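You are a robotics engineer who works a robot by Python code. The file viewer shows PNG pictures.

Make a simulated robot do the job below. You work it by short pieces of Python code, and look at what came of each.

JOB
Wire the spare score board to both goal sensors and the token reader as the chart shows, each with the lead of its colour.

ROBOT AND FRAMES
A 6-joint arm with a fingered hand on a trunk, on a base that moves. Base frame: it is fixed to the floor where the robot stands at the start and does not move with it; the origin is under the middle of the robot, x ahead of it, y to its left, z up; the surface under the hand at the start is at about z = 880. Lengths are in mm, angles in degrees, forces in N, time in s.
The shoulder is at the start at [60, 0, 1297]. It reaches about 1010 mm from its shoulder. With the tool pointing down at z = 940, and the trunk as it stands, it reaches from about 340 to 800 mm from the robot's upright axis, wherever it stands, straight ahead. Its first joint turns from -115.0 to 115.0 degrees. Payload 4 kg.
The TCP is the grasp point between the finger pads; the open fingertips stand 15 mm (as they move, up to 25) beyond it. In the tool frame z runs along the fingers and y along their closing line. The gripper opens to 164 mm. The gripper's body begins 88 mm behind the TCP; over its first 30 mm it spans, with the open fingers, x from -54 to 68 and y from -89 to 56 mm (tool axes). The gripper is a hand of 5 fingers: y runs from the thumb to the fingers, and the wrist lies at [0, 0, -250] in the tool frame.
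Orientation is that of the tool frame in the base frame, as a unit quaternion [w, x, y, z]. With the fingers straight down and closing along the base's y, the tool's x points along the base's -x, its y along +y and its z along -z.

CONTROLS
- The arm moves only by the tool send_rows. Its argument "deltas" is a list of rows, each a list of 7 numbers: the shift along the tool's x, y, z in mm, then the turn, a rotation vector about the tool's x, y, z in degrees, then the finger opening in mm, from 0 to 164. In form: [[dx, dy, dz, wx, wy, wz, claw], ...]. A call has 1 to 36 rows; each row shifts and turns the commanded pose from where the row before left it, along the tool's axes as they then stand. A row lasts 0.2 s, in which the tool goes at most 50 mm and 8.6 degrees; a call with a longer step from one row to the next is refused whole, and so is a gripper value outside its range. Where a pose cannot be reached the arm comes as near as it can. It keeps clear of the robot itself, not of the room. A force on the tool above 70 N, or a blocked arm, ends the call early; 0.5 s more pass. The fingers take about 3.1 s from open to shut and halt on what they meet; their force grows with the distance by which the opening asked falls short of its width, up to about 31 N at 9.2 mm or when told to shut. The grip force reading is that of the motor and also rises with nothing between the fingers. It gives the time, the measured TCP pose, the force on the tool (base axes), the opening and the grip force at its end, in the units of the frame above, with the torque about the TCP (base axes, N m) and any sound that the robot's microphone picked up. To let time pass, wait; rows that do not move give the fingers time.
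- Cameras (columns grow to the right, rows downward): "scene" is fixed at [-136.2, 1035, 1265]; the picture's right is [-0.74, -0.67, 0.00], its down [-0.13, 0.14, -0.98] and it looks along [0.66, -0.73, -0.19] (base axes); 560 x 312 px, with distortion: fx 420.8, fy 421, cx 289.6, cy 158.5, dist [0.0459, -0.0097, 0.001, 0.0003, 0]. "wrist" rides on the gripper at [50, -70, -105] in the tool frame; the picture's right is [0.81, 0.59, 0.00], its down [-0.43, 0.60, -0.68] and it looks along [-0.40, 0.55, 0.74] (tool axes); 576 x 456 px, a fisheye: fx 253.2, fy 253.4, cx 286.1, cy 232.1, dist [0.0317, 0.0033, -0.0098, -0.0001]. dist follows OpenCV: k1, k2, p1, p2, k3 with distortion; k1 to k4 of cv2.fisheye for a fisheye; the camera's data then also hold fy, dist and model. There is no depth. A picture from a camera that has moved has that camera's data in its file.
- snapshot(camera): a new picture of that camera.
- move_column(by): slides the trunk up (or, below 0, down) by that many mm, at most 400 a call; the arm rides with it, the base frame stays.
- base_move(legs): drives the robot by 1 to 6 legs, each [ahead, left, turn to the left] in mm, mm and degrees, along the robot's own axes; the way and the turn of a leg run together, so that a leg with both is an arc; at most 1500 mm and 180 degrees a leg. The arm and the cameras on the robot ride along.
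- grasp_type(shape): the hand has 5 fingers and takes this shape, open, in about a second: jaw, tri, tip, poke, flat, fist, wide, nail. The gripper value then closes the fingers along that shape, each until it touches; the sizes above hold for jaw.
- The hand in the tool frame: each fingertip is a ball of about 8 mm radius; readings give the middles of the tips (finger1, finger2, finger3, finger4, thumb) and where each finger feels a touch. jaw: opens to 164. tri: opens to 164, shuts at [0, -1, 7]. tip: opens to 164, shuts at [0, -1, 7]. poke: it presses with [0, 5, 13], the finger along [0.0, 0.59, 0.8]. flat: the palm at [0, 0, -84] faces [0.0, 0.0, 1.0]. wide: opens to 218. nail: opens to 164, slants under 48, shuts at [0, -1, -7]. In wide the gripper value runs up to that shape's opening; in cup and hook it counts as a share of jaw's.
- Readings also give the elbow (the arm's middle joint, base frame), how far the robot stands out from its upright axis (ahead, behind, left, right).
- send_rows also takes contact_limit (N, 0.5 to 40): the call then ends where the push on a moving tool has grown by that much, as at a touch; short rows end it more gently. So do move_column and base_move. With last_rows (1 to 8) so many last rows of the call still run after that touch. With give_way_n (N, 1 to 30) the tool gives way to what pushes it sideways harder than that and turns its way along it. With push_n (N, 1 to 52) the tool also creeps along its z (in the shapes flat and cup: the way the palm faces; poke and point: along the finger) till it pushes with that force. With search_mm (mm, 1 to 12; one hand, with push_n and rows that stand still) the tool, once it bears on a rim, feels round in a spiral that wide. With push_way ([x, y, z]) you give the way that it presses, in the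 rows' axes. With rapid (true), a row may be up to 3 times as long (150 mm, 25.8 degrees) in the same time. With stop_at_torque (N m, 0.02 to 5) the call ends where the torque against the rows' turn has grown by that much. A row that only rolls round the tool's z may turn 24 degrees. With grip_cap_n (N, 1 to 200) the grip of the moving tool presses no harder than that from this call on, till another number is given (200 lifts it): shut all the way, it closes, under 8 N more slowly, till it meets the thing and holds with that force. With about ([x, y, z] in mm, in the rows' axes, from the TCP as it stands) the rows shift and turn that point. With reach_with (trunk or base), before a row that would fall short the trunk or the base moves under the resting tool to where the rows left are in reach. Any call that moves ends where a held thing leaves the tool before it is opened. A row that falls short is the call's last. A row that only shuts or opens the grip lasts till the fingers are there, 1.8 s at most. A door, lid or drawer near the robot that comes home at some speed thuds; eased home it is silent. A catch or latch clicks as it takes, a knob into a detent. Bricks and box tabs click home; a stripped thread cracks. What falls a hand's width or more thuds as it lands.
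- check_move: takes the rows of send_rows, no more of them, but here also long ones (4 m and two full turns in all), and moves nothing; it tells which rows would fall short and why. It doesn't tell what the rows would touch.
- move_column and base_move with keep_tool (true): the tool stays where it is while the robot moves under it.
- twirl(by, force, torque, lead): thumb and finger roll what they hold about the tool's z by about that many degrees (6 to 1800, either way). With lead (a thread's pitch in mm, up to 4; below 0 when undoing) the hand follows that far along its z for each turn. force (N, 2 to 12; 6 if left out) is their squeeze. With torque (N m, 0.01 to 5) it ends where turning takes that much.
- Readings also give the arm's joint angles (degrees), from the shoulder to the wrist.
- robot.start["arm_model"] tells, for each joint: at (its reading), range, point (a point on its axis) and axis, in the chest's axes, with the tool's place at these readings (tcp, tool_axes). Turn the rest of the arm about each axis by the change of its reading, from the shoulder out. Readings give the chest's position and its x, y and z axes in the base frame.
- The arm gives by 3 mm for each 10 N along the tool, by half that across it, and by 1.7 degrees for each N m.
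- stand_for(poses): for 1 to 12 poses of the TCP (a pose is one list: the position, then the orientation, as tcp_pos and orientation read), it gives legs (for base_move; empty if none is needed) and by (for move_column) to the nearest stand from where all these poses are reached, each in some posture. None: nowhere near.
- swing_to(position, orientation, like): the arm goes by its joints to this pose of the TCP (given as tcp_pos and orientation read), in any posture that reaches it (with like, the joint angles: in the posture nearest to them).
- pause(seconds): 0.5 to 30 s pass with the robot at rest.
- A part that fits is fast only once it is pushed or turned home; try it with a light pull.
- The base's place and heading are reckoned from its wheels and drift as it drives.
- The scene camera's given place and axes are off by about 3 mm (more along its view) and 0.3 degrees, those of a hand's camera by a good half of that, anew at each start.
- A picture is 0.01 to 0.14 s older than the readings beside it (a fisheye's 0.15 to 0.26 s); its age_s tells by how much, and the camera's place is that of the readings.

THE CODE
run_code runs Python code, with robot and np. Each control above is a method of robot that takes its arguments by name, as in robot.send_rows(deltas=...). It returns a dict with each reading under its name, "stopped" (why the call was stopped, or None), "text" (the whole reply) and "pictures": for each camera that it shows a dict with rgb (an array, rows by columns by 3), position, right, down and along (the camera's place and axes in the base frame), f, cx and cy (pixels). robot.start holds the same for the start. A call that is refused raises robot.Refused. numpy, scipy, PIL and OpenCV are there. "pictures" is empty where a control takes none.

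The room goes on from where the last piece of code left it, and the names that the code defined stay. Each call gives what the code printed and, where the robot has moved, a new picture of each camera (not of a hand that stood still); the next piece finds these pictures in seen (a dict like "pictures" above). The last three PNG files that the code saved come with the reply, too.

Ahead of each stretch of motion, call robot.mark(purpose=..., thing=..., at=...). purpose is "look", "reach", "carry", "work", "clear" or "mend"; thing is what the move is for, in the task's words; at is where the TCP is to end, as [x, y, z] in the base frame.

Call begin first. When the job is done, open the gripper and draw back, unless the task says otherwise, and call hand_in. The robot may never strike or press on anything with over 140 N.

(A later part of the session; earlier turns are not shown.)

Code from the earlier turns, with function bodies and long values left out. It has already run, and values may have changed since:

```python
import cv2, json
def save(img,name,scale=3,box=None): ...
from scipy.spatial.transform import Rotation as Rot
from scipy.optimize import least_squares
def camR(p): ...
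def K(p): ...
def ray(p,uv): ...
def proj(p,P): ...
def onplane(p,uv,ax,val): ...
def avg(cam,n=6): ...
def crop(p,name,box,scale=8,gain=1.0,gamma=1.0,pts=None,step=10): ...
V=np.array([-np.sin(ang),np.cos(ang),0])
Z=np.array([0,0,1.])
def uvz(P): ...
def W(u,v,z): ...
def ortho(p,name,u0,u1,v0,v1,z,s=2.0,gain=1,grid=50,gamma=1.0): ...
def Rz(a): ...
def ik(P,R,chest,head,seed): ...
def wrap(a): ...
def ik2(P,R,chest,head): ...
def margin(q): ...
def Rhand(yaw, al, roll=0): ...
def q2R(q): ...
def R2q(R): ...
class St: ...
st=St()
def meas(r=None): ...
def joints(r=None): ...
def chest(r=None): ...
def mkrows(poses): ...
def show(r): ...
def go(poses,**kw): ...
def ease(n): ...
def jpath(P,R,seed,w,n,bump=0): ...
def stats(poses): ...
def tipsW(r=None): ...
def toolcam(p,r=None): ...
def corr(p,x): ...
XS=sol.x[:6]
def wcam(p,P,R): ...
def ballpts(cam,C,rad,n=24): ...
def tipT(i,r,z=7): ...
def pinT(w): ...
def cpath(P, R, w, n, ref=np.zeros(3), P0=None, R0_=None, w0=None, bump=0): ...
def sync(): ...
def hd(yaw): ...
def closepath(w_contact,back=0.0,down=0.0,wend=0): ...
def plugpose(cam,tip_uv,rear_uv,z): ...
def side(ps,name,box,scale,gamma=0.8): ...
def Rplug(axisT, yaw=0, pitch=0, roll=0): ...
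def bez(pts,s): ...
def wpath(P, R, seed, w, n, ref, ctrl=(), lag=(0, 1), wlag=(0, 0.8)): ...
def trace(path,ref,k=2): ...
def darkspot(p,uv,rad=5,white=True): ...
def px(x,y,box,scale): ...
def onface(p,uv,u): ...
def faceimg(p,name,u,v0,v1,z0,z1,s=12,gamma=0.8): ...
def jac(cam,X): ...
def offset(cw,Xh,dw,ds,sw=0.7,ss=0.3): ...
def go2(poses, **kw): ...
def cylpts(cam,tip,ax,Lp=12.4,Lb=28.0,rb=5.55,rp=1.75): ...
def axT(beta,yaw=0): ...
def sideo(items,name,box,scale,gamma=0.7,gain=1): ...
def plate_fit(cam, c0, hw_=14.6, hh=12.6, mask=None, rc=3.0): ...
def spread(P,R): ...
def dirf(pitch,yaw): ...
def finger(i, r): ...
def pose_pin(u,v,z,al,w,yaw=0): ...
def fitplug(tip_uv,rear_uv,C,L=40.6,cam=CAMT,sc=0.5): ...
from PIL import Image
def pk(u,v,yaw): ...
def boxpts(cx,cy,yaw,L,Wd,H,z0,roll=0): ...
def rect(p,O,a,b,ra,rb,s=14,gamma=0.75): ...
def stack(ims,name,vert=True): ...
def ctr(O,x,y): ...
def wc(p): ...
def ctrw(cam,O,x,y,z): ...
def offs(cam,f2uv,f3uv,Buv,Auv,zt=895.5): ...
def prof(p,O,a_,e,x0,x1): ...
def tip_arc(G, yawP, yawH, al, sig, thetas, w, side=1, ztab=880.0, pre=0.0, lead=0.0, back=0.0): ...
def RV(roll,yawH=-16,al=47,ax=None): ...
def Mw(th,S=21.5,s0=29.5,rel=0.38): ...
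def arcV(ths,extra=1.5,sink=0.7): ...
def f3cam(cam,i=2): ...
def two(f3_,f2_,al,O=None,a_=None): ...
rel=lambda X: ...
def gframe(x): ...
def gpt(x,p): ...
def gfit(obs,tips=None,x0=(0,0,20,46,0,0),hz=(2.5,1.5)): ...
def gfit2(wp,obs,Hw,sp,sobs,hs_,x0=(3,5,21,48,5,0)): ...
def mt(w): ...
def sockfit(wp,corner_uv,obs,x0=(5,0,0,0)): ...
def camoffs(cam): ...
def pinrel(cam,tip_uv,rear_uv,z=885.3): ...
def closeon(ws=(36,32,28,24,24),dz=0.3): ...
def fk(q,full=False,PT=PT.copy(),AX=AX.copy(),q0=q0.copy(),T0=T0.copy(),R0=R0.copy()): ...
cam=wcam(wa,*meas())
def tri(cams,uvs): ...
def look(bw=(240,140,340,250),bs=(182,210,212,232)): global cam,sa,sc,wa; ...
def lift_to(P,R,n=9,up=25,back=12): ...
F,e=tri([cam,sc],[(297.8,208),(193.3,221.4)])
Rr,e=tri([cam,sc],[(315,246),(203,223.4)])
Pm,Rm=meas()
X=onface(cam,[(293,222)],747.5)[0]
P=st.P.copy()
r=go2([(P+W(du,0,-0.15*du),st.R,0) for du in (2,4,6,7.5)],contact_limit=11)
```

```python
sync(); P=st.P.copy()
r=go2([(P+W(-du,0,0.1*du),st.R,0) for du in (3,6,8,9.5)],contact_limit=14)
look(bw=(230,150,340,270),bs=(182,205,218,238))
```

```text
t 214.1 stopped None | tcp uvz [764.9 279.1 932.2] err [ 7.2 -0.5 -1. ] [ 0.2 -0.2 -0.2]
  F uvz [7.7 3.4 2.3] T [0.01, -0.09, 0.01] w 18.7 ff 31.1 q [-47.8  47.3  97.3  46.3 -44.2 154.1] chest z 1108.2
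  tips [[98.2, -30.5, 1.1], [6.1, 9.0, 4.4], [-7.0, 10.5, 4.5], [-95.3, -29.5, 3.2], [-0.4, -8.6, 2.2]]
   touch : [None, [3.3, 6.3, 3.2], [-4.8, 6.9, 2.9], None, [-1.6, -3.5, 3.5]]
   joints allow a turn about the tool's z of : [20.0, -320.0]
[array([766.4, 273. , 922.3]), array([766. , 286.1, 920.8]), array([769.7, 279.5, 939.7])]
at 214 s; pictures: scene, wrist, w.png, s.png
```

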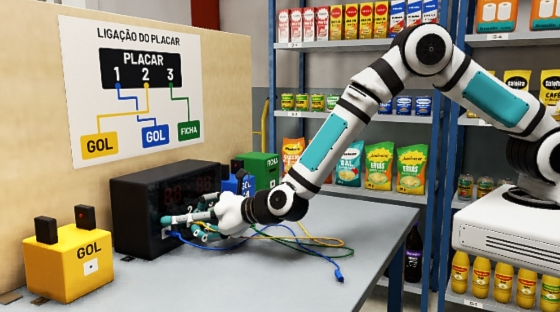

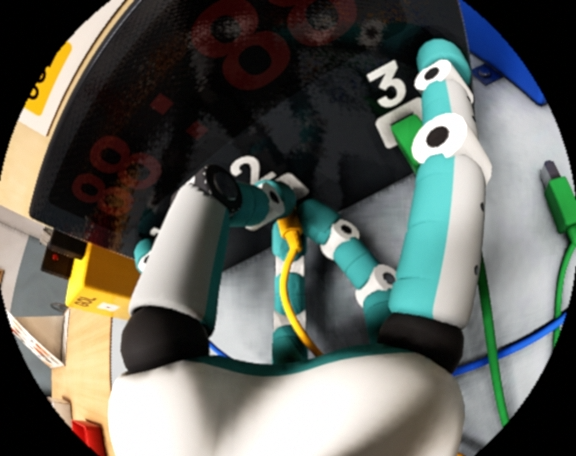

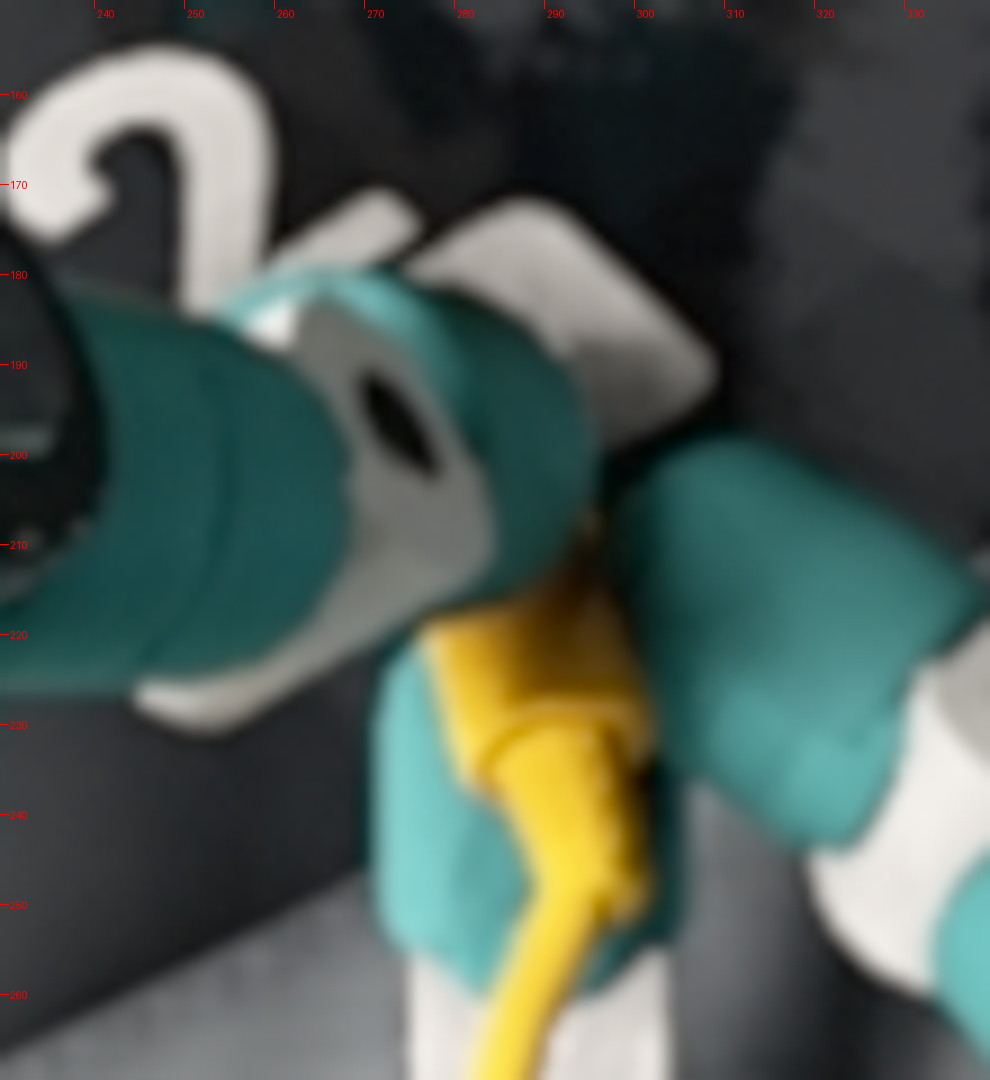

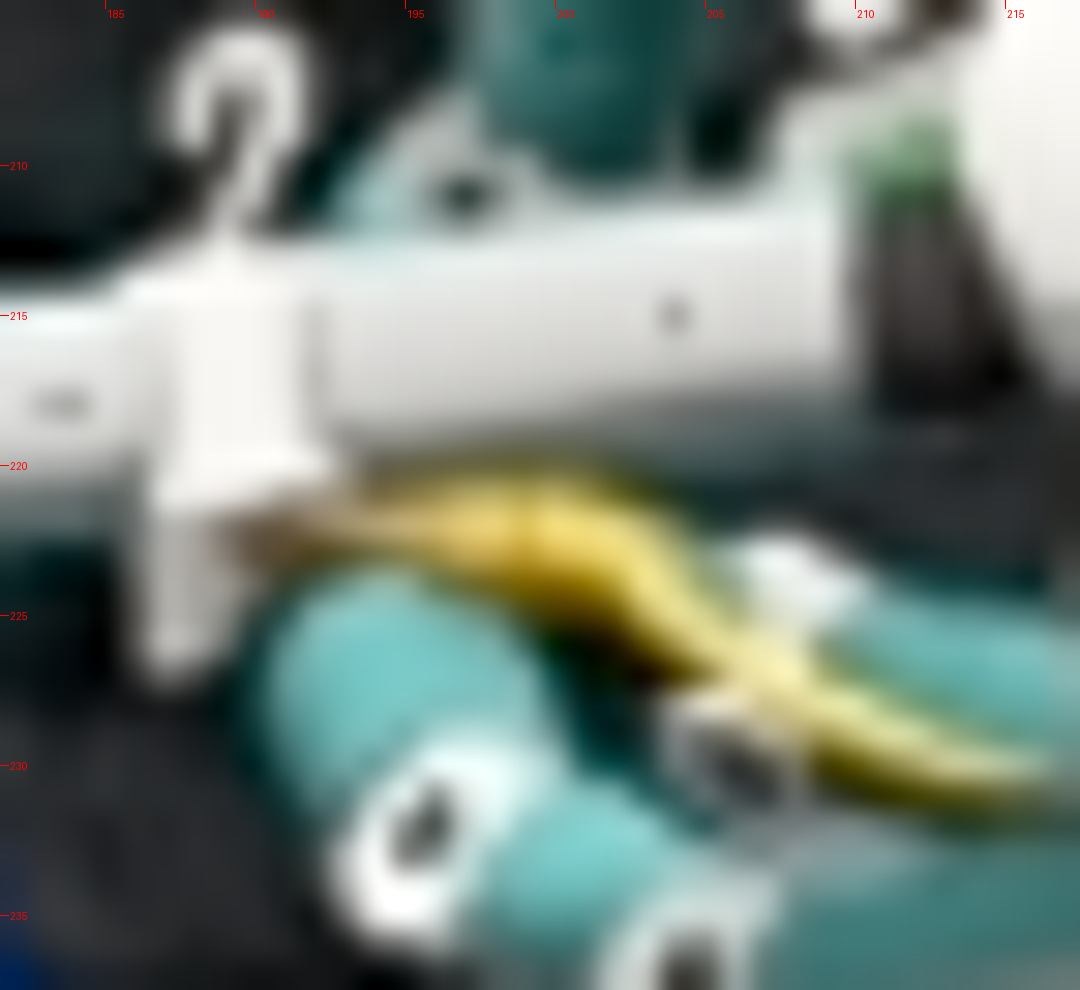

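```python
P0_=st.P.copy(); R0_=st.R.copy()
Pend,Rend,_=pose_pin(660,262,975,42,44)
robot.mark(purpose='clear',thing='yellow lead plug',at=list(map(float,Pend)))
path=[(P0_+W(4,0,0),R0_,30),(P0_+W(1,0,0),R0_,42),(P0_+W(-6,0,1),R0_,46)]
a0=path[-1][0]; rv=Rot.from_matrix(Rend@R0_.T).as_rotvec()
for s in ease(9):
    path.append((bez([a0,a0+W(-30,0,8),a0+W(-45,0,55),Pend],s),Rot.from_rotvec(rv*s).as_matrix()@R0_,44 if s>0.6 else 48))
stats(path); trace(path,pinT(46),1)
r=go(path)
sa=avg('scene',12); sc=corr(sa,XS); wa=avg('wrist',6); cam=wcam(wa,*meas())
crop(sa,'s.png',(150,170,400,300),scale=5,gamma=0.8)
im=ortho(sc,'o.png',340,820,-240,420,882,s=1.7,grid=50,gamma=0.8)
Image.fromarray(np.clip(255*(wa['rgb']/255)**0.8,0,255).astype(np.uint8)).resize((1152,912),Image.BICUBIC).save('w.png')
```

```text
n 12 max step 16.5 3.5
[761. 280. 907.] dip 18.0 yaw 0.0 roll -0.0 f1 [763. 166. 972.] f4 [762. 393. 972.] 30
[758. 280. 907.] dip 18.0 yaw 0.0 roll -0.0 f1 [760. 166. 972.] f4 [759. 393. 972.] 42
[751. 280. 908.] dip 18.0 yaw 0.0 roll -0.0 f1 [753. 166. 973.] f4 [752. 393. 973.] 46
[747. 280. 909.] dip 19.0 yaw 0.0 roll -0.0 f1 [751. 166. 974.] f4 [750. 393. 974.] 48
[738. 280. 913.] dip 21.0 yaw 0.0 roll -0.0 f1 [744. 166. 978.] f4 [743. 393. 978.] 48
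[725. 279. 923.] dip 25.0 yaw 0.0 roll -0.0 f1 [735. 166. 986.] f4 [734. 392. 986.] 48
[713. 278. 934.] dip 28.0 yaw 0.0 roll -0.0 f1 [727. 165. 997.] f4 [726. 391. 997.] 48
[701. 276. 947.] dip 32.0 yaw 0.0 roll -0.0 f1 [ 718.  163. 1009.] f4 [ 718.  389. 1009.] 48
[688. 273. 959.] dip 35.0 yaw 0.0 roll -0.0 f1 [ 709.  160. 1020.] f4 [ 709.  386. 1020.] 44
[674. 268. 969.] dip 39.0 yaw 0.0 roll -0.0 f1 [ 699.  155. 1028.] f4 [ 699.  381. 1028.] 44
[663. 264. 973.] dip 41.0 yaw 0.0 roll -0.0 f1 [ 690.  151. 1032.] f4 [ 690.  377. 1032.] 44
[659. 262. 974.] dip 42.0 yaw -0.0 roll -0.0 f1 [ 687.  149. 1032.] f4 [ 687.  375. 1032.] 44
t 217.0 stopped None | tcp uvz [674.9 258.3 994.5] err [ 3.9 -3.7 -3.2] [-0.3  0.4 -0.2]
  F uvz [0.8 0.2 0.1] T [-0.05, 0.0, -0.01] w 42.6 ff 0.1 q [-48.3  25.5 107.1 100.5 -24.  101.8] chest z 1107.5
  tips [[113.3, -37.0, -10.9], [17.9, 24.1, 7.4], [-18.4, 25.4, 7.3], [-110.6, -35.6, -8.6], [-0.5, -29.2, 7.7]]
   joints allow a turn about the tool's z of : [70.0, -270.0]
at 217 s; pictures: scene, wrist, s.png, o.png, w.png
```

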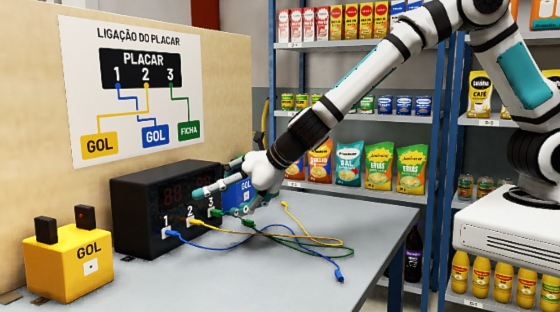

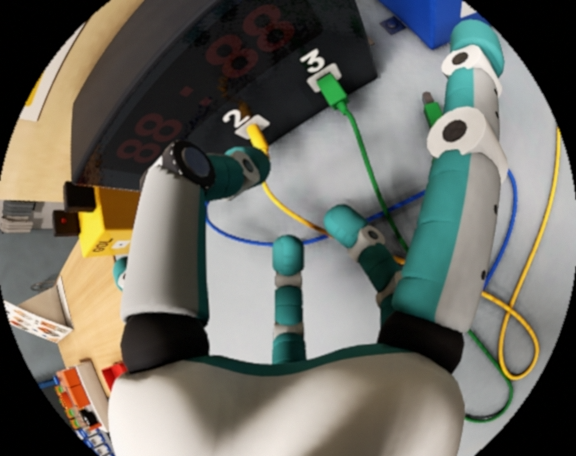

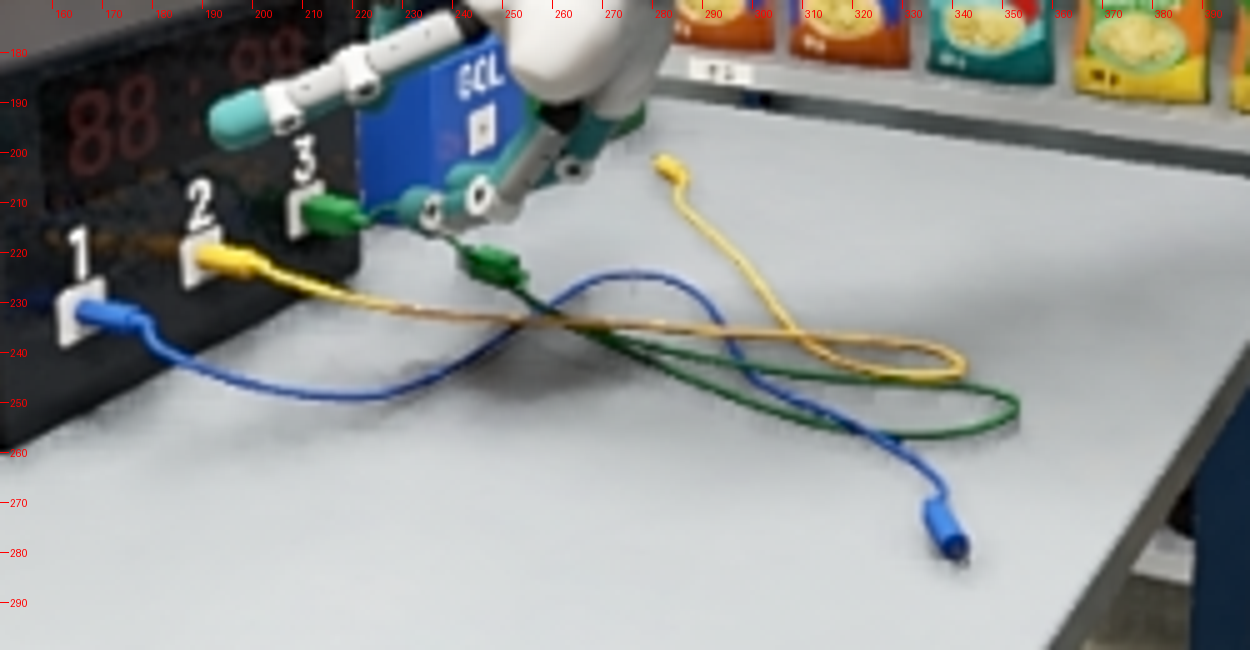

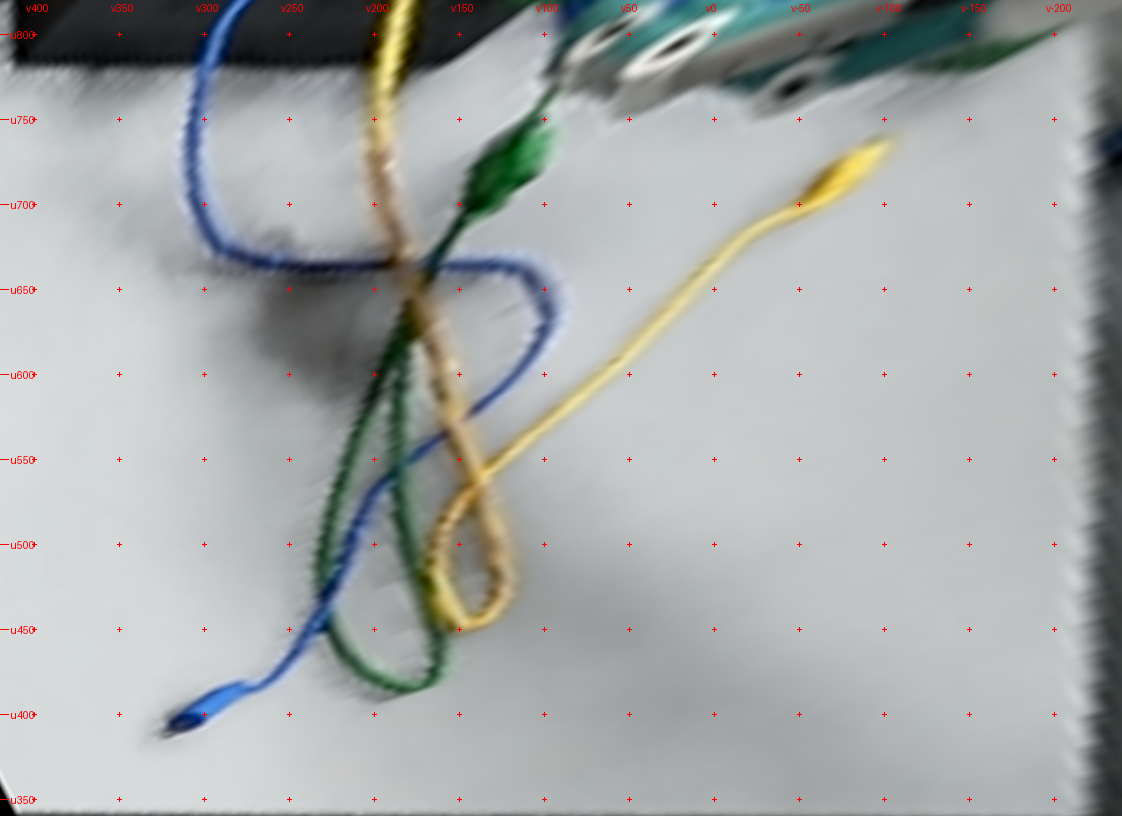

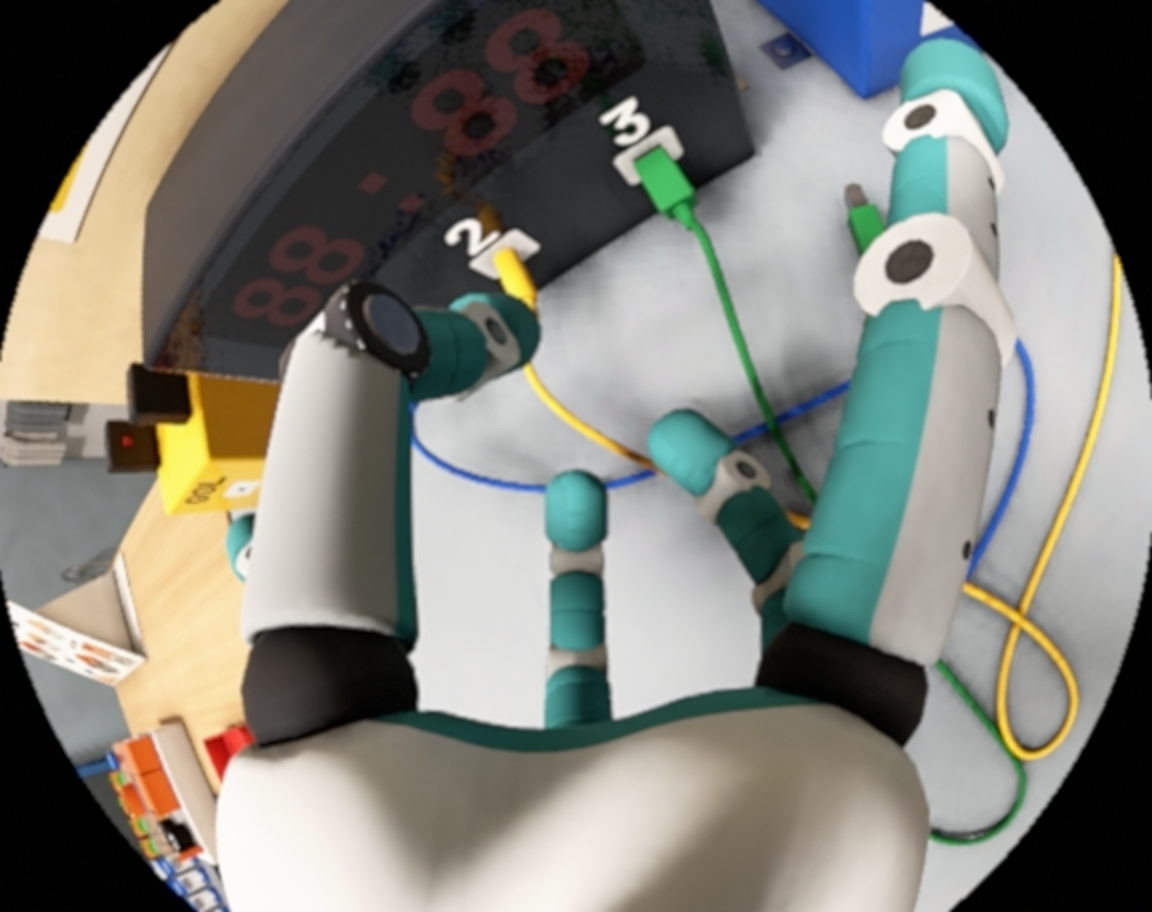

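```python
crop(sa,'s.png',(268,190,305,218),scale=26,gamma=0.9,step=5)
c,h=chest()
def mg(P,R,v0,tz=1108,seed=None):
    cc=np.array([1,3,tz])+V*v0
    qa,qb,e=ik2(P,R,cc,0); 
    return qa,qb,e
def rep(name,P,R,v0s=(0,60,100,140,240),tz=1108):
    out=[]
    for v0 in v0s:
        qa,qb,e=mg(P,R,v0,tz); out.append('%d:%s m%d%s'%(v0,qb.round(0).astype(int).tolist(),margin(qb),'' if e<1 else ' e%d'%e))
    print(name,' | '.join(out))
for yaw in (-18,-28,-38):
    P,R,_=pose_pin(707,-63,890,44.5,40,yaw); rep('pick%d'%yaw,P,R,(0,60,100))
    print('   f4',uvz(P+R@np.array([-113,-37,-11])).round(0),'f1',uvz(P+R@np.array([113,-37,-11])).round(0),'th',uvz(P+R@np.array([0,-28,7])).round(0))
P,R,_=pose_pin(700,552,890,44.5,40,0); rep('set',P,R,(0,60,100))
P,R,_=pose_pin(755,552,932,38.5,22,0); rep('ins',P,R,(0,60,100))
rep('chuck',W(750,552,927),Rhand(0,18.5),(0,60,100)); rep('home',W(775,552,932),Rhand(0,18.5),(0,60,100))
```

```text
pick-18 0:[-16, 32, 112, 60, -15, 134] m35 | 60:[-9, 32, 111, 45, -12, 144] m28 | 100:[-5, 33, 110, 31, -9, 154] m18
   f4 [769.  36. 945.] f1 [ 700. -179.  945.] th [741. -74. 926.]
pick-28 0:[-19, 33, 109, 81, -22, 122] m37 | 60:[-12, 33, 109, 74, -18, 125] m37 | 100:[-8, 33, 109, 68, -15, 127] m38
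   f4 [786.  23. 945.] f1 [ 680. -176.  945.] th [738. -80. 926.]
pick-38 0:[-22, 35, 106, 95, -30, 118] m41 | 60:[-15, 35, 106, 90, -26, 118] m40 | 100:[-11, 35, 106, 87, -23, 118] m40
   f4 [799.   8. 945.] f1 [ 660. -170.  945.] th [735. -85. 926.]
set 0:[-66, 71, 40, 132, -48, 76] m31 | 60:[-63, 112, -37, 147, -73, 47] m-38 | 100:[-60, 117, -46, 149, -76, 43] m-48
ins 0:[-64, 89, 3, 136, -57, 62] m1 | 60:[-61, 63, 52, 121, -40, 83] m40 | 100:[-58, 57, 63, 116, -36, 89] m44
chuck 0:[-67, 108, -19, 114, -54, 75] m-21 | 60:[-64, 65, 62, 79, -46, 125] m35 | 100:[-62, 60, 72, 73, -45, 132] m35
home 0:[-66, 80, 33, 94, -47, 104] m30 | 60:[-62, 68, 56, 81, -44, 120] m36 | 100:[-60, 63, 67, 74, -43, 128] m37
at 217 s; pictures: s.png
```

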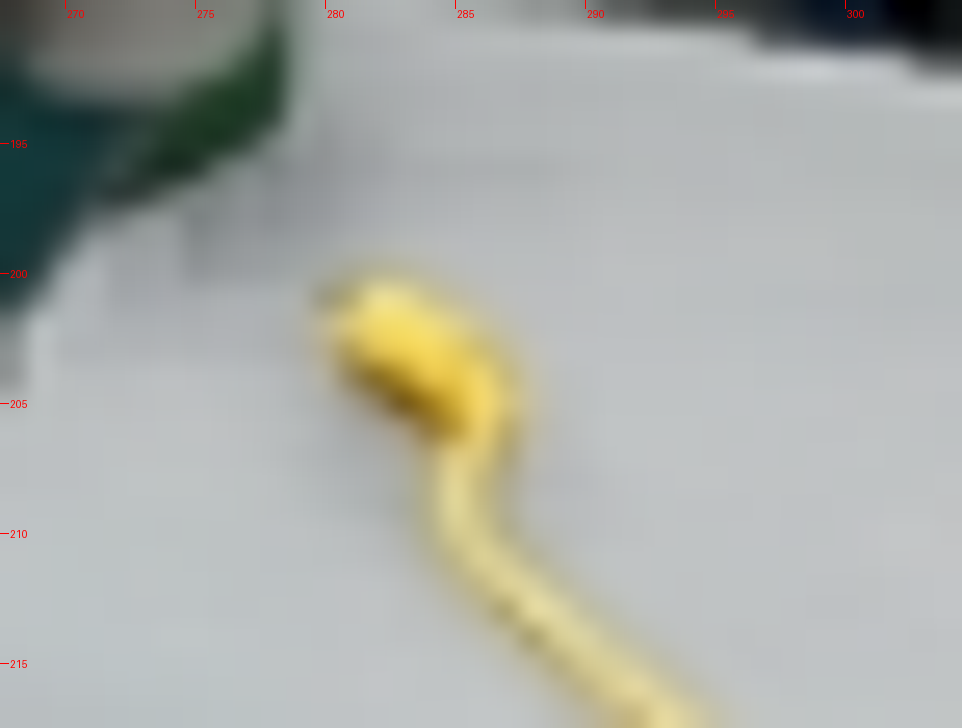

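```python
robot.mark(purpose='reach',thing='free plug of the yellow lead',at=list(map(float,pose_pin(705,-62,896,38,22,-26)[0])))
e_before=meas()[0]-st.P; Pb,Rb=meas(); b0=np.array(st.r['robot x, y, heading'])
r=robot.base_move(legs=[[float(V[0]*100),float(V[1]*100),0]],keep_tool=True); st.r=r; print(r['text'])
print(uvz(meas()[0]),uvz(Pb))
```

```text
clock: 219.5
tcp_pos: [579.3, 432.2, 995.1]
orientation: [-0.32, 0.729, -0.553, 0.245]
ft_force: [0.0, 0.1, 0.0]
torque: [-0.03, -0.01, -0.03]
width: 42.6
finger_force: 0.0
shape: tri
fingertips: [[113.3, -37.0, -10.9], [17.9, 24.1, 7.4], [-18.4, 25.4, 7.3], [-110.6, -35.6, -8.6], [-0.5, -29.2, 7.7]]
joint angles: [-37.8, 19.7, 0.0, 116.1, 85.8, -16.4, 109.7]
elbow: [154.0, 190.8, 1427.5]
trunk travel left (down, up): [-636.0, 354.0]
robot x, y, heading: [-25.3, 93.5, -0.0]
stands out: [666.0, 334.0, 461.0, 308.0]
chest position: [-25.5, 98.6, 1108.8]
chest axes: [[1.0, 0.0005, -0.0011], [-0.0005, 1.0, -0.0026], [0.0011, 0.0026, 1.0]]
[674.9571528  258.49211185 995.1       ] [674.90279752 258.29963976 994.5       ]
at 219 s; pictures: scene, wrist
```

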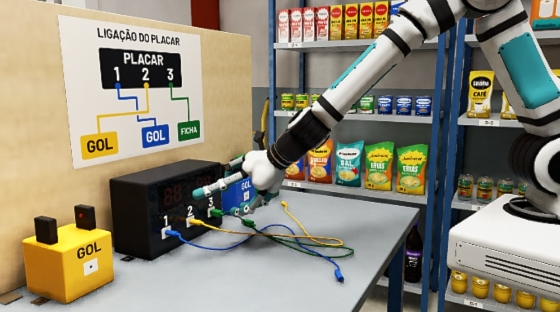

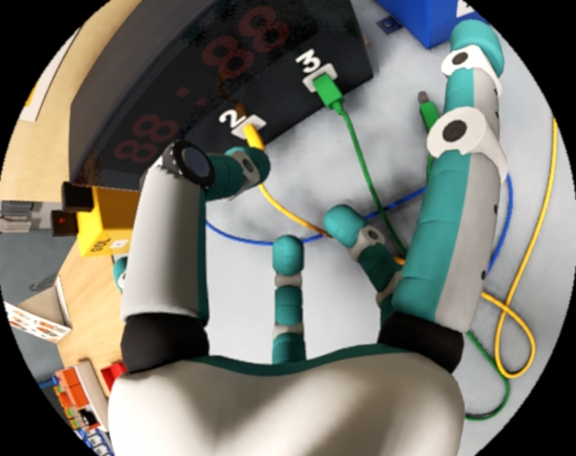

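```python
camA=cam; sync()
wb=avg('wrist',6); camB=wcam(wb,*meas())
gA_=cv2.cvtColor(camA['rgb'].astype(np.uint8),cv2.COLOR_RGB2GRAY); gB_=cv2.cvtColor(camB['rgb'].astype(np.uint8),cv2.COLOR_RGB2GRAY)
face=[(232,118),(314,60),(337,72),(309,76),(268,122)]
tab=[(392,24),(375,77),(427,95),(433,47),(513,378),(480,420),(510,304),(378,214),(230,236)]
pts=np.float32(face+tab); nw,stt,err=cv2.calcOpticalFlowPyrLK(gA_,gB_,pts,None,winSize=(17,17),maxLevel=1)
X=np.vstack([onface(camA,face,785),onplane(camA,tab,2,882)])
def f(x):
    Rr_=Rz(x[2]); c0=W(700,250,900); return (proj(camB,(X-c0)@Rr_.T+c0+W(x[0],x[1],x[3]))-nw).ravel()
s=least_squares(f,[0,0,0,0],loss='soft_l1'); print(s.x.round(2)); print(f(s.x).reshape(-1,2).round(1)); print((nw-pts).round(1))
```

```text
[ 3.09  3.33 -0.   -0.19]
[[ 0.5 -0. ]
 [-0.4  0.3]
 [-0.2  0.2]
 [-0.2  0.2]
 [ 0.5  0.1]
 [-0.1  0.3]
 [ 0.2 -0. ]
 [-0.  -0. ]
 [-0.4  0. ]
 [ 0.6  0.3]
 [-0.6  0.6]
 [ 0.4 -0.2]
 [ 0.6 -0.3]
 [-0.6 -0.9]]
[[-3.7  0.2]
 [-4.4  0.2]
 [-4.3 -0.1]
 [-4.3  0.1]
 [-3.8 -0.1]
 [-3.8 -0.2]
 [-4.3 -0.1]
 [-4.5 -0.6]
 [-3.8 -0.4]
 [-3.6 -1.7]
 [-2.3 -1.8]
 [-4.1 -1.5]
 [-4.9 -1. ]
 [-1.7 -0.2]]
at 219 s; pictures: none, as the robot has not moved
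```

```python
OFF=np.array([3.1,3.3,0]); XS0=XS.copy(); XS=XS0.copy(); XS[3:6]+=W(*OFF)
P,R,_=pose_pin(697,-50,922,40,34,-24)
robot.mark(purpose='reach',thing='free plug of the yellow lead',at=list(map(float,pose_pin(710,-60,892,40,34,-24)[0])))
path=wpath(P,R,joints(),34,15,pinT(34),ctrl=[W(650,60,975)])
stats(path); trace(path,pinT(34),2)
r=go(path)
wa=avg('wrist',6); cam=wcam(wa,*meas())
crop(wa,'w.png',(250,150,410,310),scale=6,gamma=0.7)
print([uvz(t).round(1) for t in tipsW()])
```

```text
q [-38.  20. 116.  86. -16. 110.] -> [ -8.  28. 115.  48. -17. 144.] margin 28 0.0
least margin 25
n 15 max step 32.0 2.6
[665. 240. 975.] dip 42.0 yaw -2.0 roll 0.0 f1 [ 687.  126. 1030.] f4 [ 693.  353. 1029.] 43
[663. 187. 973.] dip 42.0 yaw -6.0 roll 1.0 f1 [ 676.   72. 1029.] f4 [ 699.  297. 1026.] 42
[663. 125. 968.] dip 42.0 yaw -11.0 roll 1.0 f1 [ 666.   10. 1024.] f4 [ 708.  232. 1021.] 39
[667.  69. 959.] dip 41.0 yaw -16.0 roll 1.0 f1 [ 661.  -46. 1016.] f4 [ 721.  172. 1012.] 37
[676.  18. 947.] dip 41.0 yaw -20.0 roll 1.0 f1 [ 661.  -96. 1004.] f4 [ 736.  118. 1001.] 35
[688. -26. 933.] dip 40.0 yaw -23.0 roll 0.0 f1 [ 666. -139.  988.] f4 [752.  71. 987.] 34
[696. -47. 923.] dip 40.0 yaw -24.0 roll 0.0 f1 [ 671. -160.  979.] f4 [763.  47. 978.] 34
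t 222.8 stopped None | tcp uvz [705.4 -53.1 941.7] err [ 1.4 -0.  -0.3] [ 0.2 -0.   0.1]
  F uvz [-0.3  0.3  0. ] T [0.01, 0.0, -0.01] w 33.5 ff 0.1 q [ -8.7  27.9 114.9  47.8 -17.2 144.7] chest z 1109.0
  tips [[113.3, -37.0, -10.9], [15.2, 20.2, 7.1], [-15.8, 20.9, 6.6], [-110.6, -35.6, -8.6], [-1.0, -24.8, 6.3]]
   joints allow a turn about the tool's z of : [30.0, -320.0]
[array([ 673.6, -163.1,  976.6]), array([692.4, -63.9, 921.6]), array([704.2, -35.2, 921.5]), array([765.1,  41.3, 974.9]), array([724.8, -60.7, 956.6])]
at 223 s; pictures: scene, wrist, w.png
```

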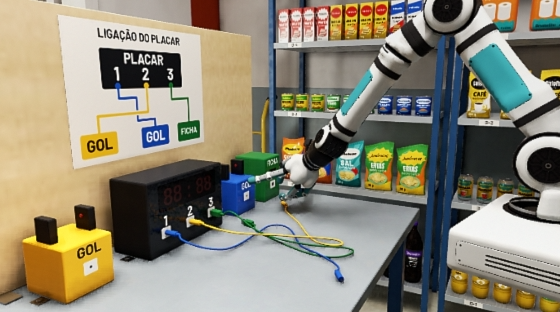

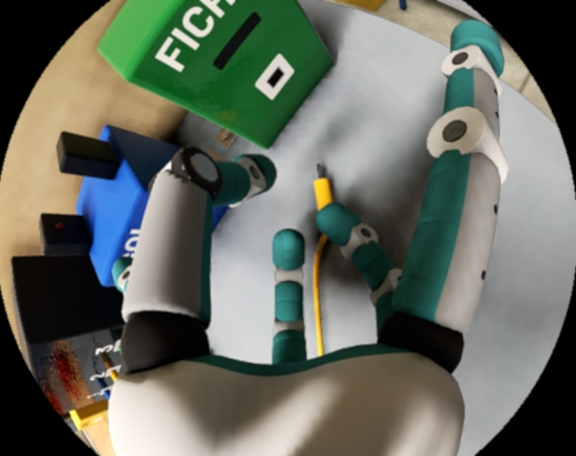

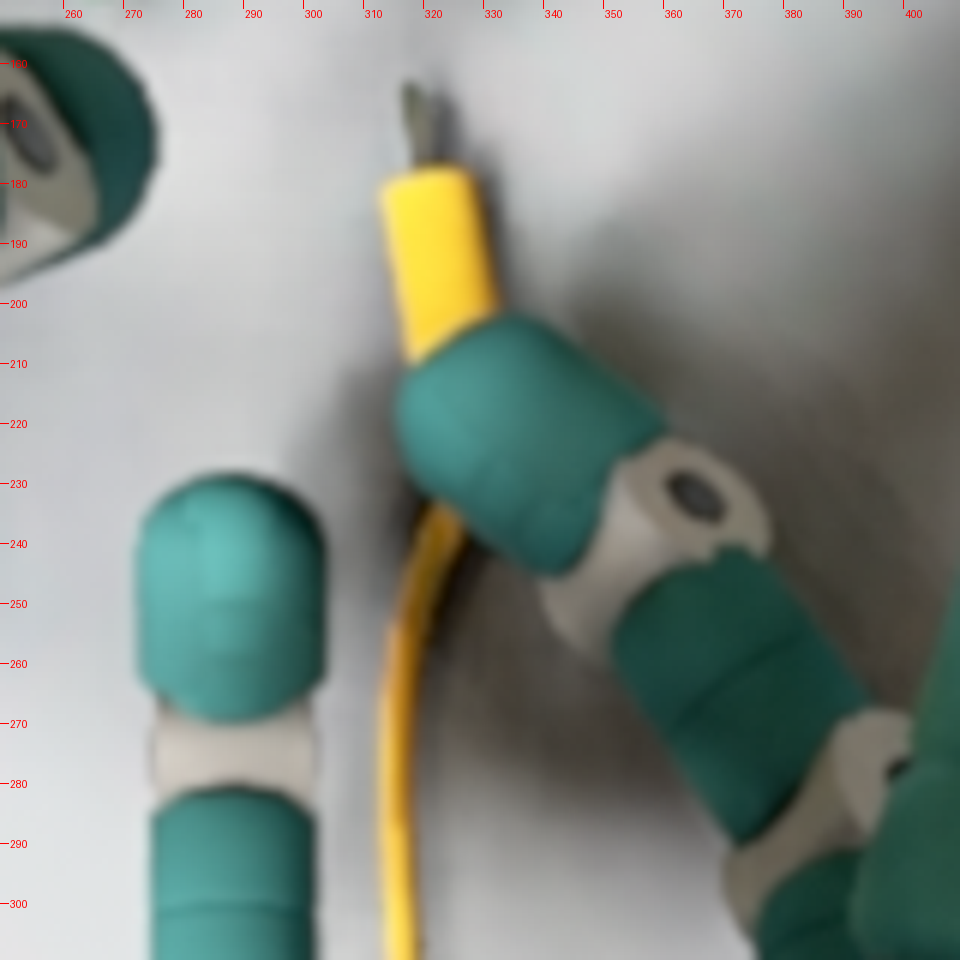

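```python
tip,mid,yaw=plugpose(cam,(318,163.8),(324.8,205),885.3)
a_=hd(yaw); rear=tip-a_*40.6; print(uvz(rear).round(1), proj(cam,rear))
print('box corner', uvz(onplane(cam,[(266,147),(333,63)],2,879.7)[0]).round(1),uvz(onplane(cam,[(266,147),(333,63)],2,879.7)[1]).round(1))
G=rear+a_*8
for al in (36,40,44.5):
  for hy in (-24,-28,-32,-36):
    R=Rhand(hy,al); P=W(*uvz(G)[:2],892)-R@pinT(22)
    print(al,hy,uvz(P+R@np.array([-112,-36,-10])).round(0), uvz(P+R@np.array([-100,-32,0])).round(0))
```

```text
tip [737.2 -85.9 885.3] rear [712.5 -64.8 885.3] yaw -40.5 len 32.5
[706.3 -59.6 885.3] [[326.4676456  215.80587326]]
box corner [790.7 -71.  879.7] [ 787.9 -168.   879.7]
36 -24 [773.  31. 944.] [773.  18. 934.]
36 -28 [779.  26. 944.] [779.  13. 934.]
36 -32 [786.  22. 944.] [784.   8. 934.]
36 -36 [792.  16. 944.] [789.   3. 934.]
40 -24 [776.  29. 942.] [776.  16. 933.]
40 -28 [783.  25. 942.] [781.  12. 933.]
40 -32 [789.  20. 942.] [787.   7. 933.]
40 -36 [794.  14. 942.] [791.   1. 933.]
44.5 -24 [780.  28. 941.] [779.  15. 931.]
44.5 -28 [786.  23. 941.] [784.  10. 931.]
44.5 -32 [792.  18. 941.] [789.   5. 931.]
44.5 -36 [798.  12. 941.] [794.  -0. 931.]
at 223 s; pictures: none, as the robot has not moved
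```

```python
G=rear+a_*8.5-camoffs(cam); g=uvz(G); print(g)
P,R,_=pose_pin(g[0]-1.5,g[1],898,43.5,40,-20.5)
path=cpath(P,R,40,6,ref=pinT(40)); stats(path); trace(path,pinT(40),2)
r=go(path)
wa=avg('wrist',6); cam=wcam(wa,*meas())
crop(wa,'w.png',(250,160,390,300),scale=7,gamma=0.7)
print([uvz(t).round(1) for t in tipsW()])
```

```text
[713.73606628 -64.47343614 885.3       ]
n 6 max step 7.3 1.1
[700. -54. 914.] dip 41.0 yaw -23.0 roll 0.0 f1 [ 679. -168.  971.] f4 [768.  41. 971.] 40
[708. -60. 904.] dip 43.0 yaw -21.0 roll 0.0 f1 [ 691. -175.  960.] f4 [774.  35. 960.] 40
[712. -64. 898.] dip 44.0 yaw -20.0 roll 0.0 f1 [ 699. -180.  953.] f4 [778.  32. 953.] 40
t 224.5 stopped None | tcp uvz [722.6 -67.5 920.2] err [0.6 0.6 1. ] [ 0.1 -0.3  0.6]
  F uvz [-8.1 -0.9  1.1] T [0.29, -0.28, 0.61] w 39.0 ff 0.0 q [ -5.4  32.1 110.   38.6 -10.9 148.6] chest z 1107.5
  tips [[113.3, -37.0, -10.9], [17.0, 23.0, 6.8], [-16.8, 21.7, 6.7], [-112.0, -35.9, -9.7], [-0.1, -27.1, 7.4]]
   touch : [None, None, None, [-118.9, -43.2, -9.2], None]
   joints allow a turn about the tool's z of : [30.0, -320.0]
[array([ 700.5, -180.1,  954.4]), array([706.7, -79.8, 898.8]), array([719. , -48.3, 899.8]), array([777.2,  31.8, 953.2]), array([745.2, -75.6, 934.9])]
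at 224 s; pictures: scene, wrist, w.png
```

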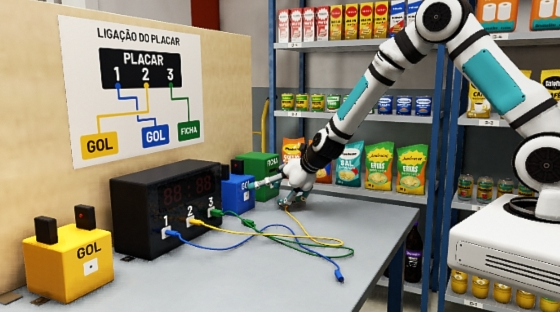

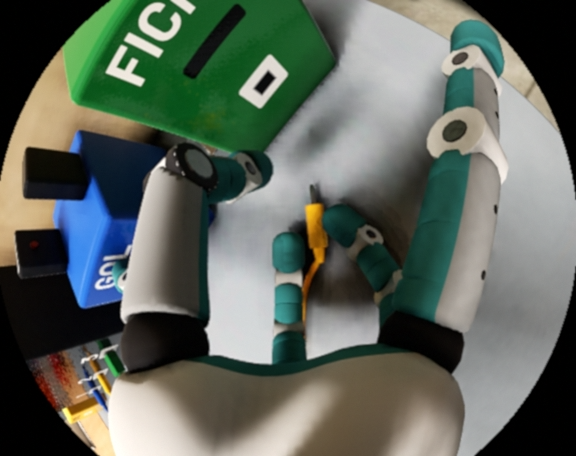

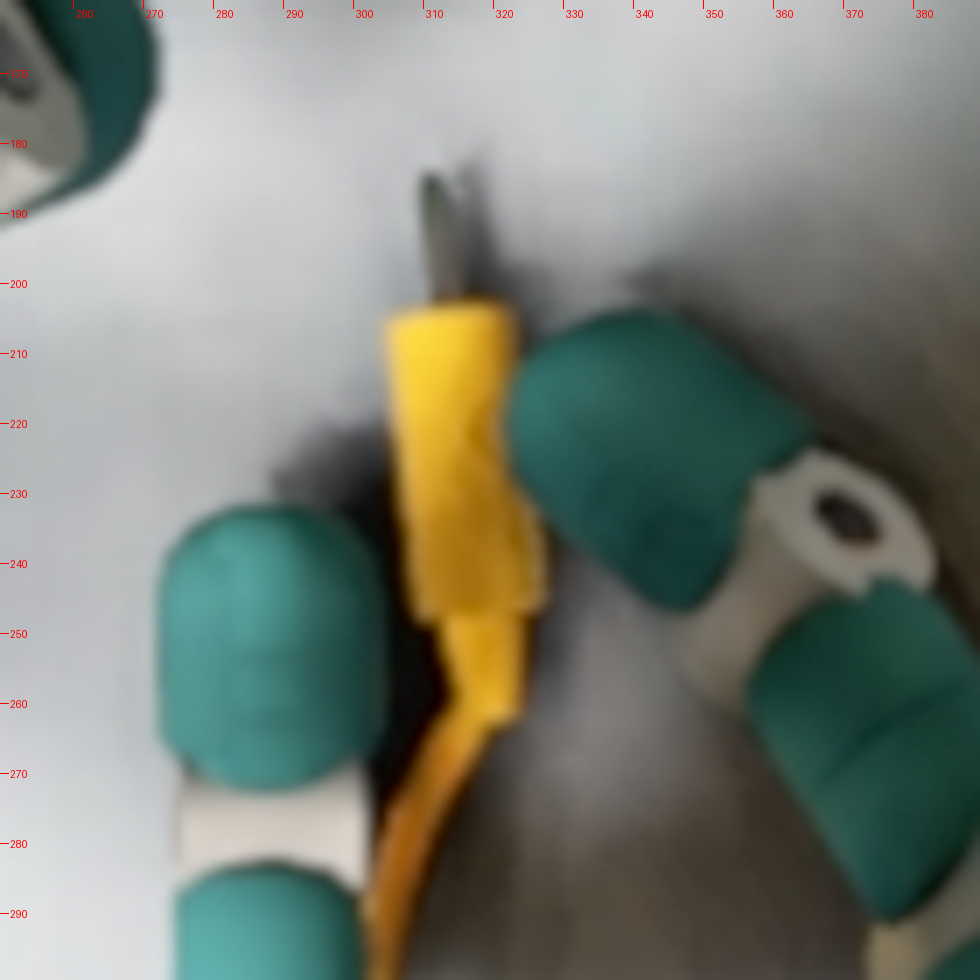

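```python
ah,lf,yaw=pinrel(cam,(311,185),(318.3,246.5)); a_=hd(yaw); b_=np.cross(Z,a_)
G=st.P+st.R@pinT(40)+a_*(7-ah)-b_*lf
g=uvz(G); print(g)
robot.mark(purpose='reach',thing='free plug of the yellow lead',at=list(map(float,pose_pin(g[0],g[1],892,39,22,-23)[0])))
path=[pose_pin(g[0]-1,g[1],899,41.5,32,-20.5),pose_pin(g[0]-0.5,g[1],899,39.5,22,-22),pose_pin(g[0],g[1],897.5,39,22,-23),pose_pin(g[0],g[1],895.5,39,22,-23)]
trace(path,pinT(22),1)
r=go(path,grip_cap_n=6)
wa=avg('wrist',6); cam=wcam(wa,*meas())
crop(wa,'w.png',(250,160,390,300),scale=7,gamma=0.7)
print([uvz(t).round(1) for t in tipsW()])
```

```text
tip [737.8 -84.4 885.3] rear [706.  -58.5 885.3] yaw -39.2 len 41.0
pinch ahead of rear 8.5 left -1.0 z 898.9
[711.70590979 -62.79511188 898.        ]
[713. -64. 902.] dip 42.0 yaw -20.0 roll 0.0 f1 [ 693. -177.  953.] f4 [773.  35. 953.] 32
[711. -63. 899.] dip 40.0 yaw -22.0 roll 0.0 f1 [ 687. -175.  951.] f4 [771.  35. 951.] 22
[712. -63. 898.] dip 39.0 yaw -23.0 roll -0.0 f1 [ 685. -174.  949.] f4 [773.  34. 949.] 22
[712. -63. 896.] dip 39.0 yaw -23.0 roll -0.0 f1 [ 685. -174.  947.] f4 [773.  34. 947.] 22
t 225.8 stopped None | tcp uvz [716.  -65.2 911.3] err [ 0.4 -0.7 -0.6] [0.1 0.2 0. ]
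  F uvz [-0.9 -0.6  0. ] T [0.02, -0.03, 0.02] w 26.7 ff 4.3 q [ -7.2  33.  112.8  35.6 -19.2 155.3] chest z 1109.1
  tips [[111.8, -36.7, -9.7], [11.3, 14.7, 4.9], [-10.9, 14.0, 5.0], [-111.2, -35.5, -9.4], [-1.0, -18.5, 4.9]]
   joints allow a turn about the tool's z of : [20.0, -330.0]
[array([ 686.8, -174.3,  945.7]), array([706.6, -73.4, 896.8]), array([715.7, -53.2, 897.3]), array([773.4,  31.2, 944.9]), array([730.7, -70.3, 922.5])]
at 226 s; pictures: scene, wrist, w.png
```

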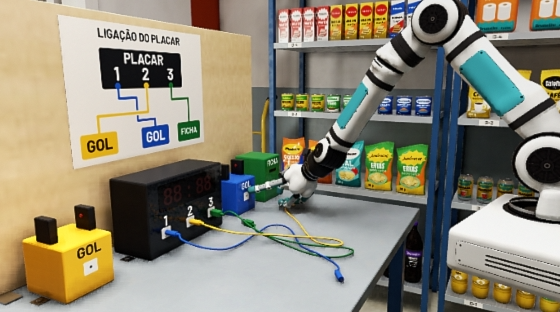

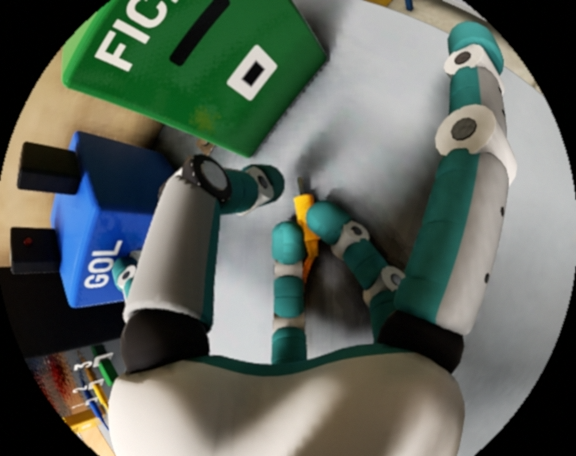

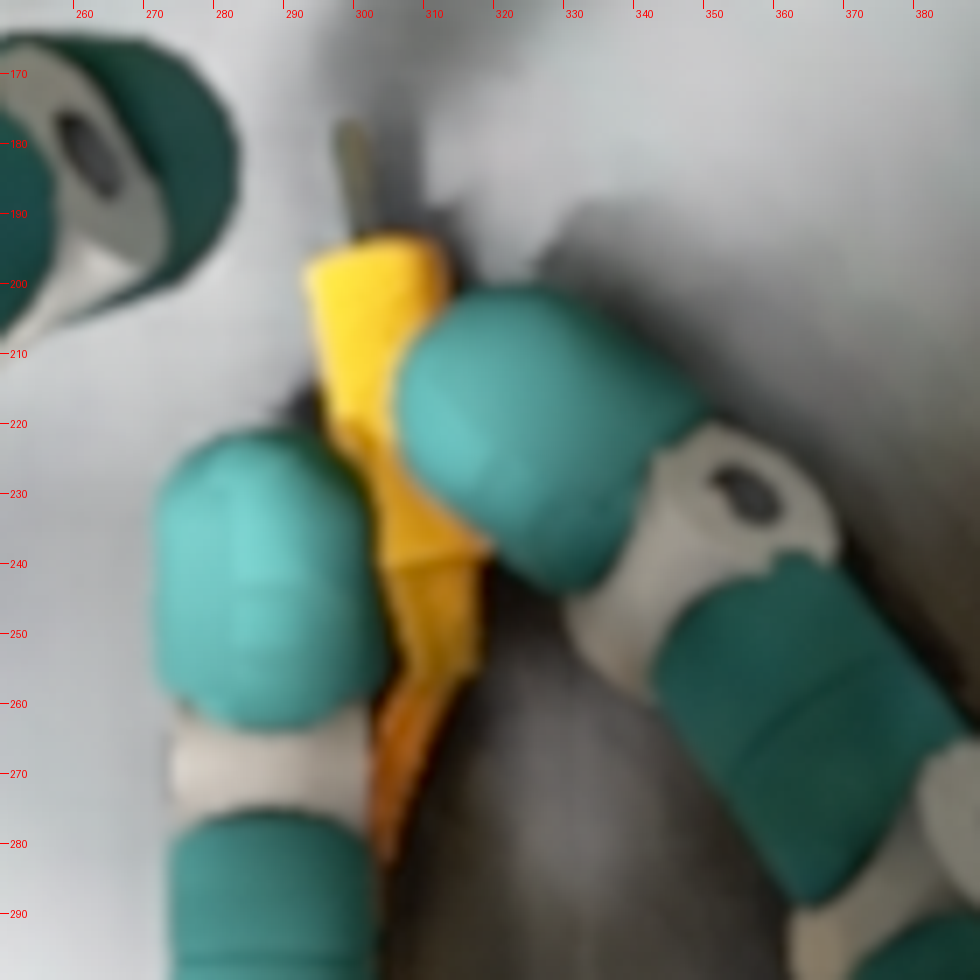

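```python
r=go([(st.P-Z*2.5,st.R,22),(st.P-Z*4.8,st.R,22)])
print([uvz(t).round(1) for t in tipsW()])
if r['touch'][1] is not None and r['touch'][2] is not None:
    G=st.P+st.R@pinT(22)-a_*40; R=Rhand(-30,43)
    robot.mark(purpose='carry',thing='free plug of the yellow lead',at=list(map(float,G-R@pinT(22))))
    r=go(cpath(G-R@pinT(22),R,22,7,ref=pinT(22)))
wa=avg('wrist',6); cam=wcam(wa,*meas())
crop(wa,'w.png',(250,160,390,300),scale=7,gamma=0.7)
print([uvz(t).round(1) for t in tipsW()])
```

```text
t 227.0 stopped None | tcp uvz [716.2 -65.8 907. ] err [ 0.6 -1.4 -0.1] [0.1 0.2 0. ]
  F uvz [1.  0.9 2.7] T [0.02, 0.0, -0.03] w 22.6 ff 0.0 q [ -7.1  33.6 112.7  34.6 -19.6 156.3] chest z 1109.2
  tips [[111.4, -37.2, -10.6], [12.5, 16.0, 7.1], [-12.2, 12.1, 5.8], [-113.9, -36.4, -10.9], [0.0, -19.4, 5.7]]
   touch : [None, None, [-7.1, 17.2, 8.1], None, None]
   joints allow a turn about the tool's z of : [10.0, -330.0]
[array([ 686.7, -174.4,  942.3]), array([707. , -75.5, 890.1]), array([718. , -53.3, 894. ]), array([774.1,  33.3, 942.3]), array([731.5, -72.4, 918.4])]
[array([ 686.7, -174.4,  942.3]), array([707. , -75.5, 890.1]), array([718. , -53.3, 894. ]), array([774.1,  33.3, 942.3]), array([731.5, -72.4, 918.4])]
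at 227 s; pictures: scene, wrist, w.png
```

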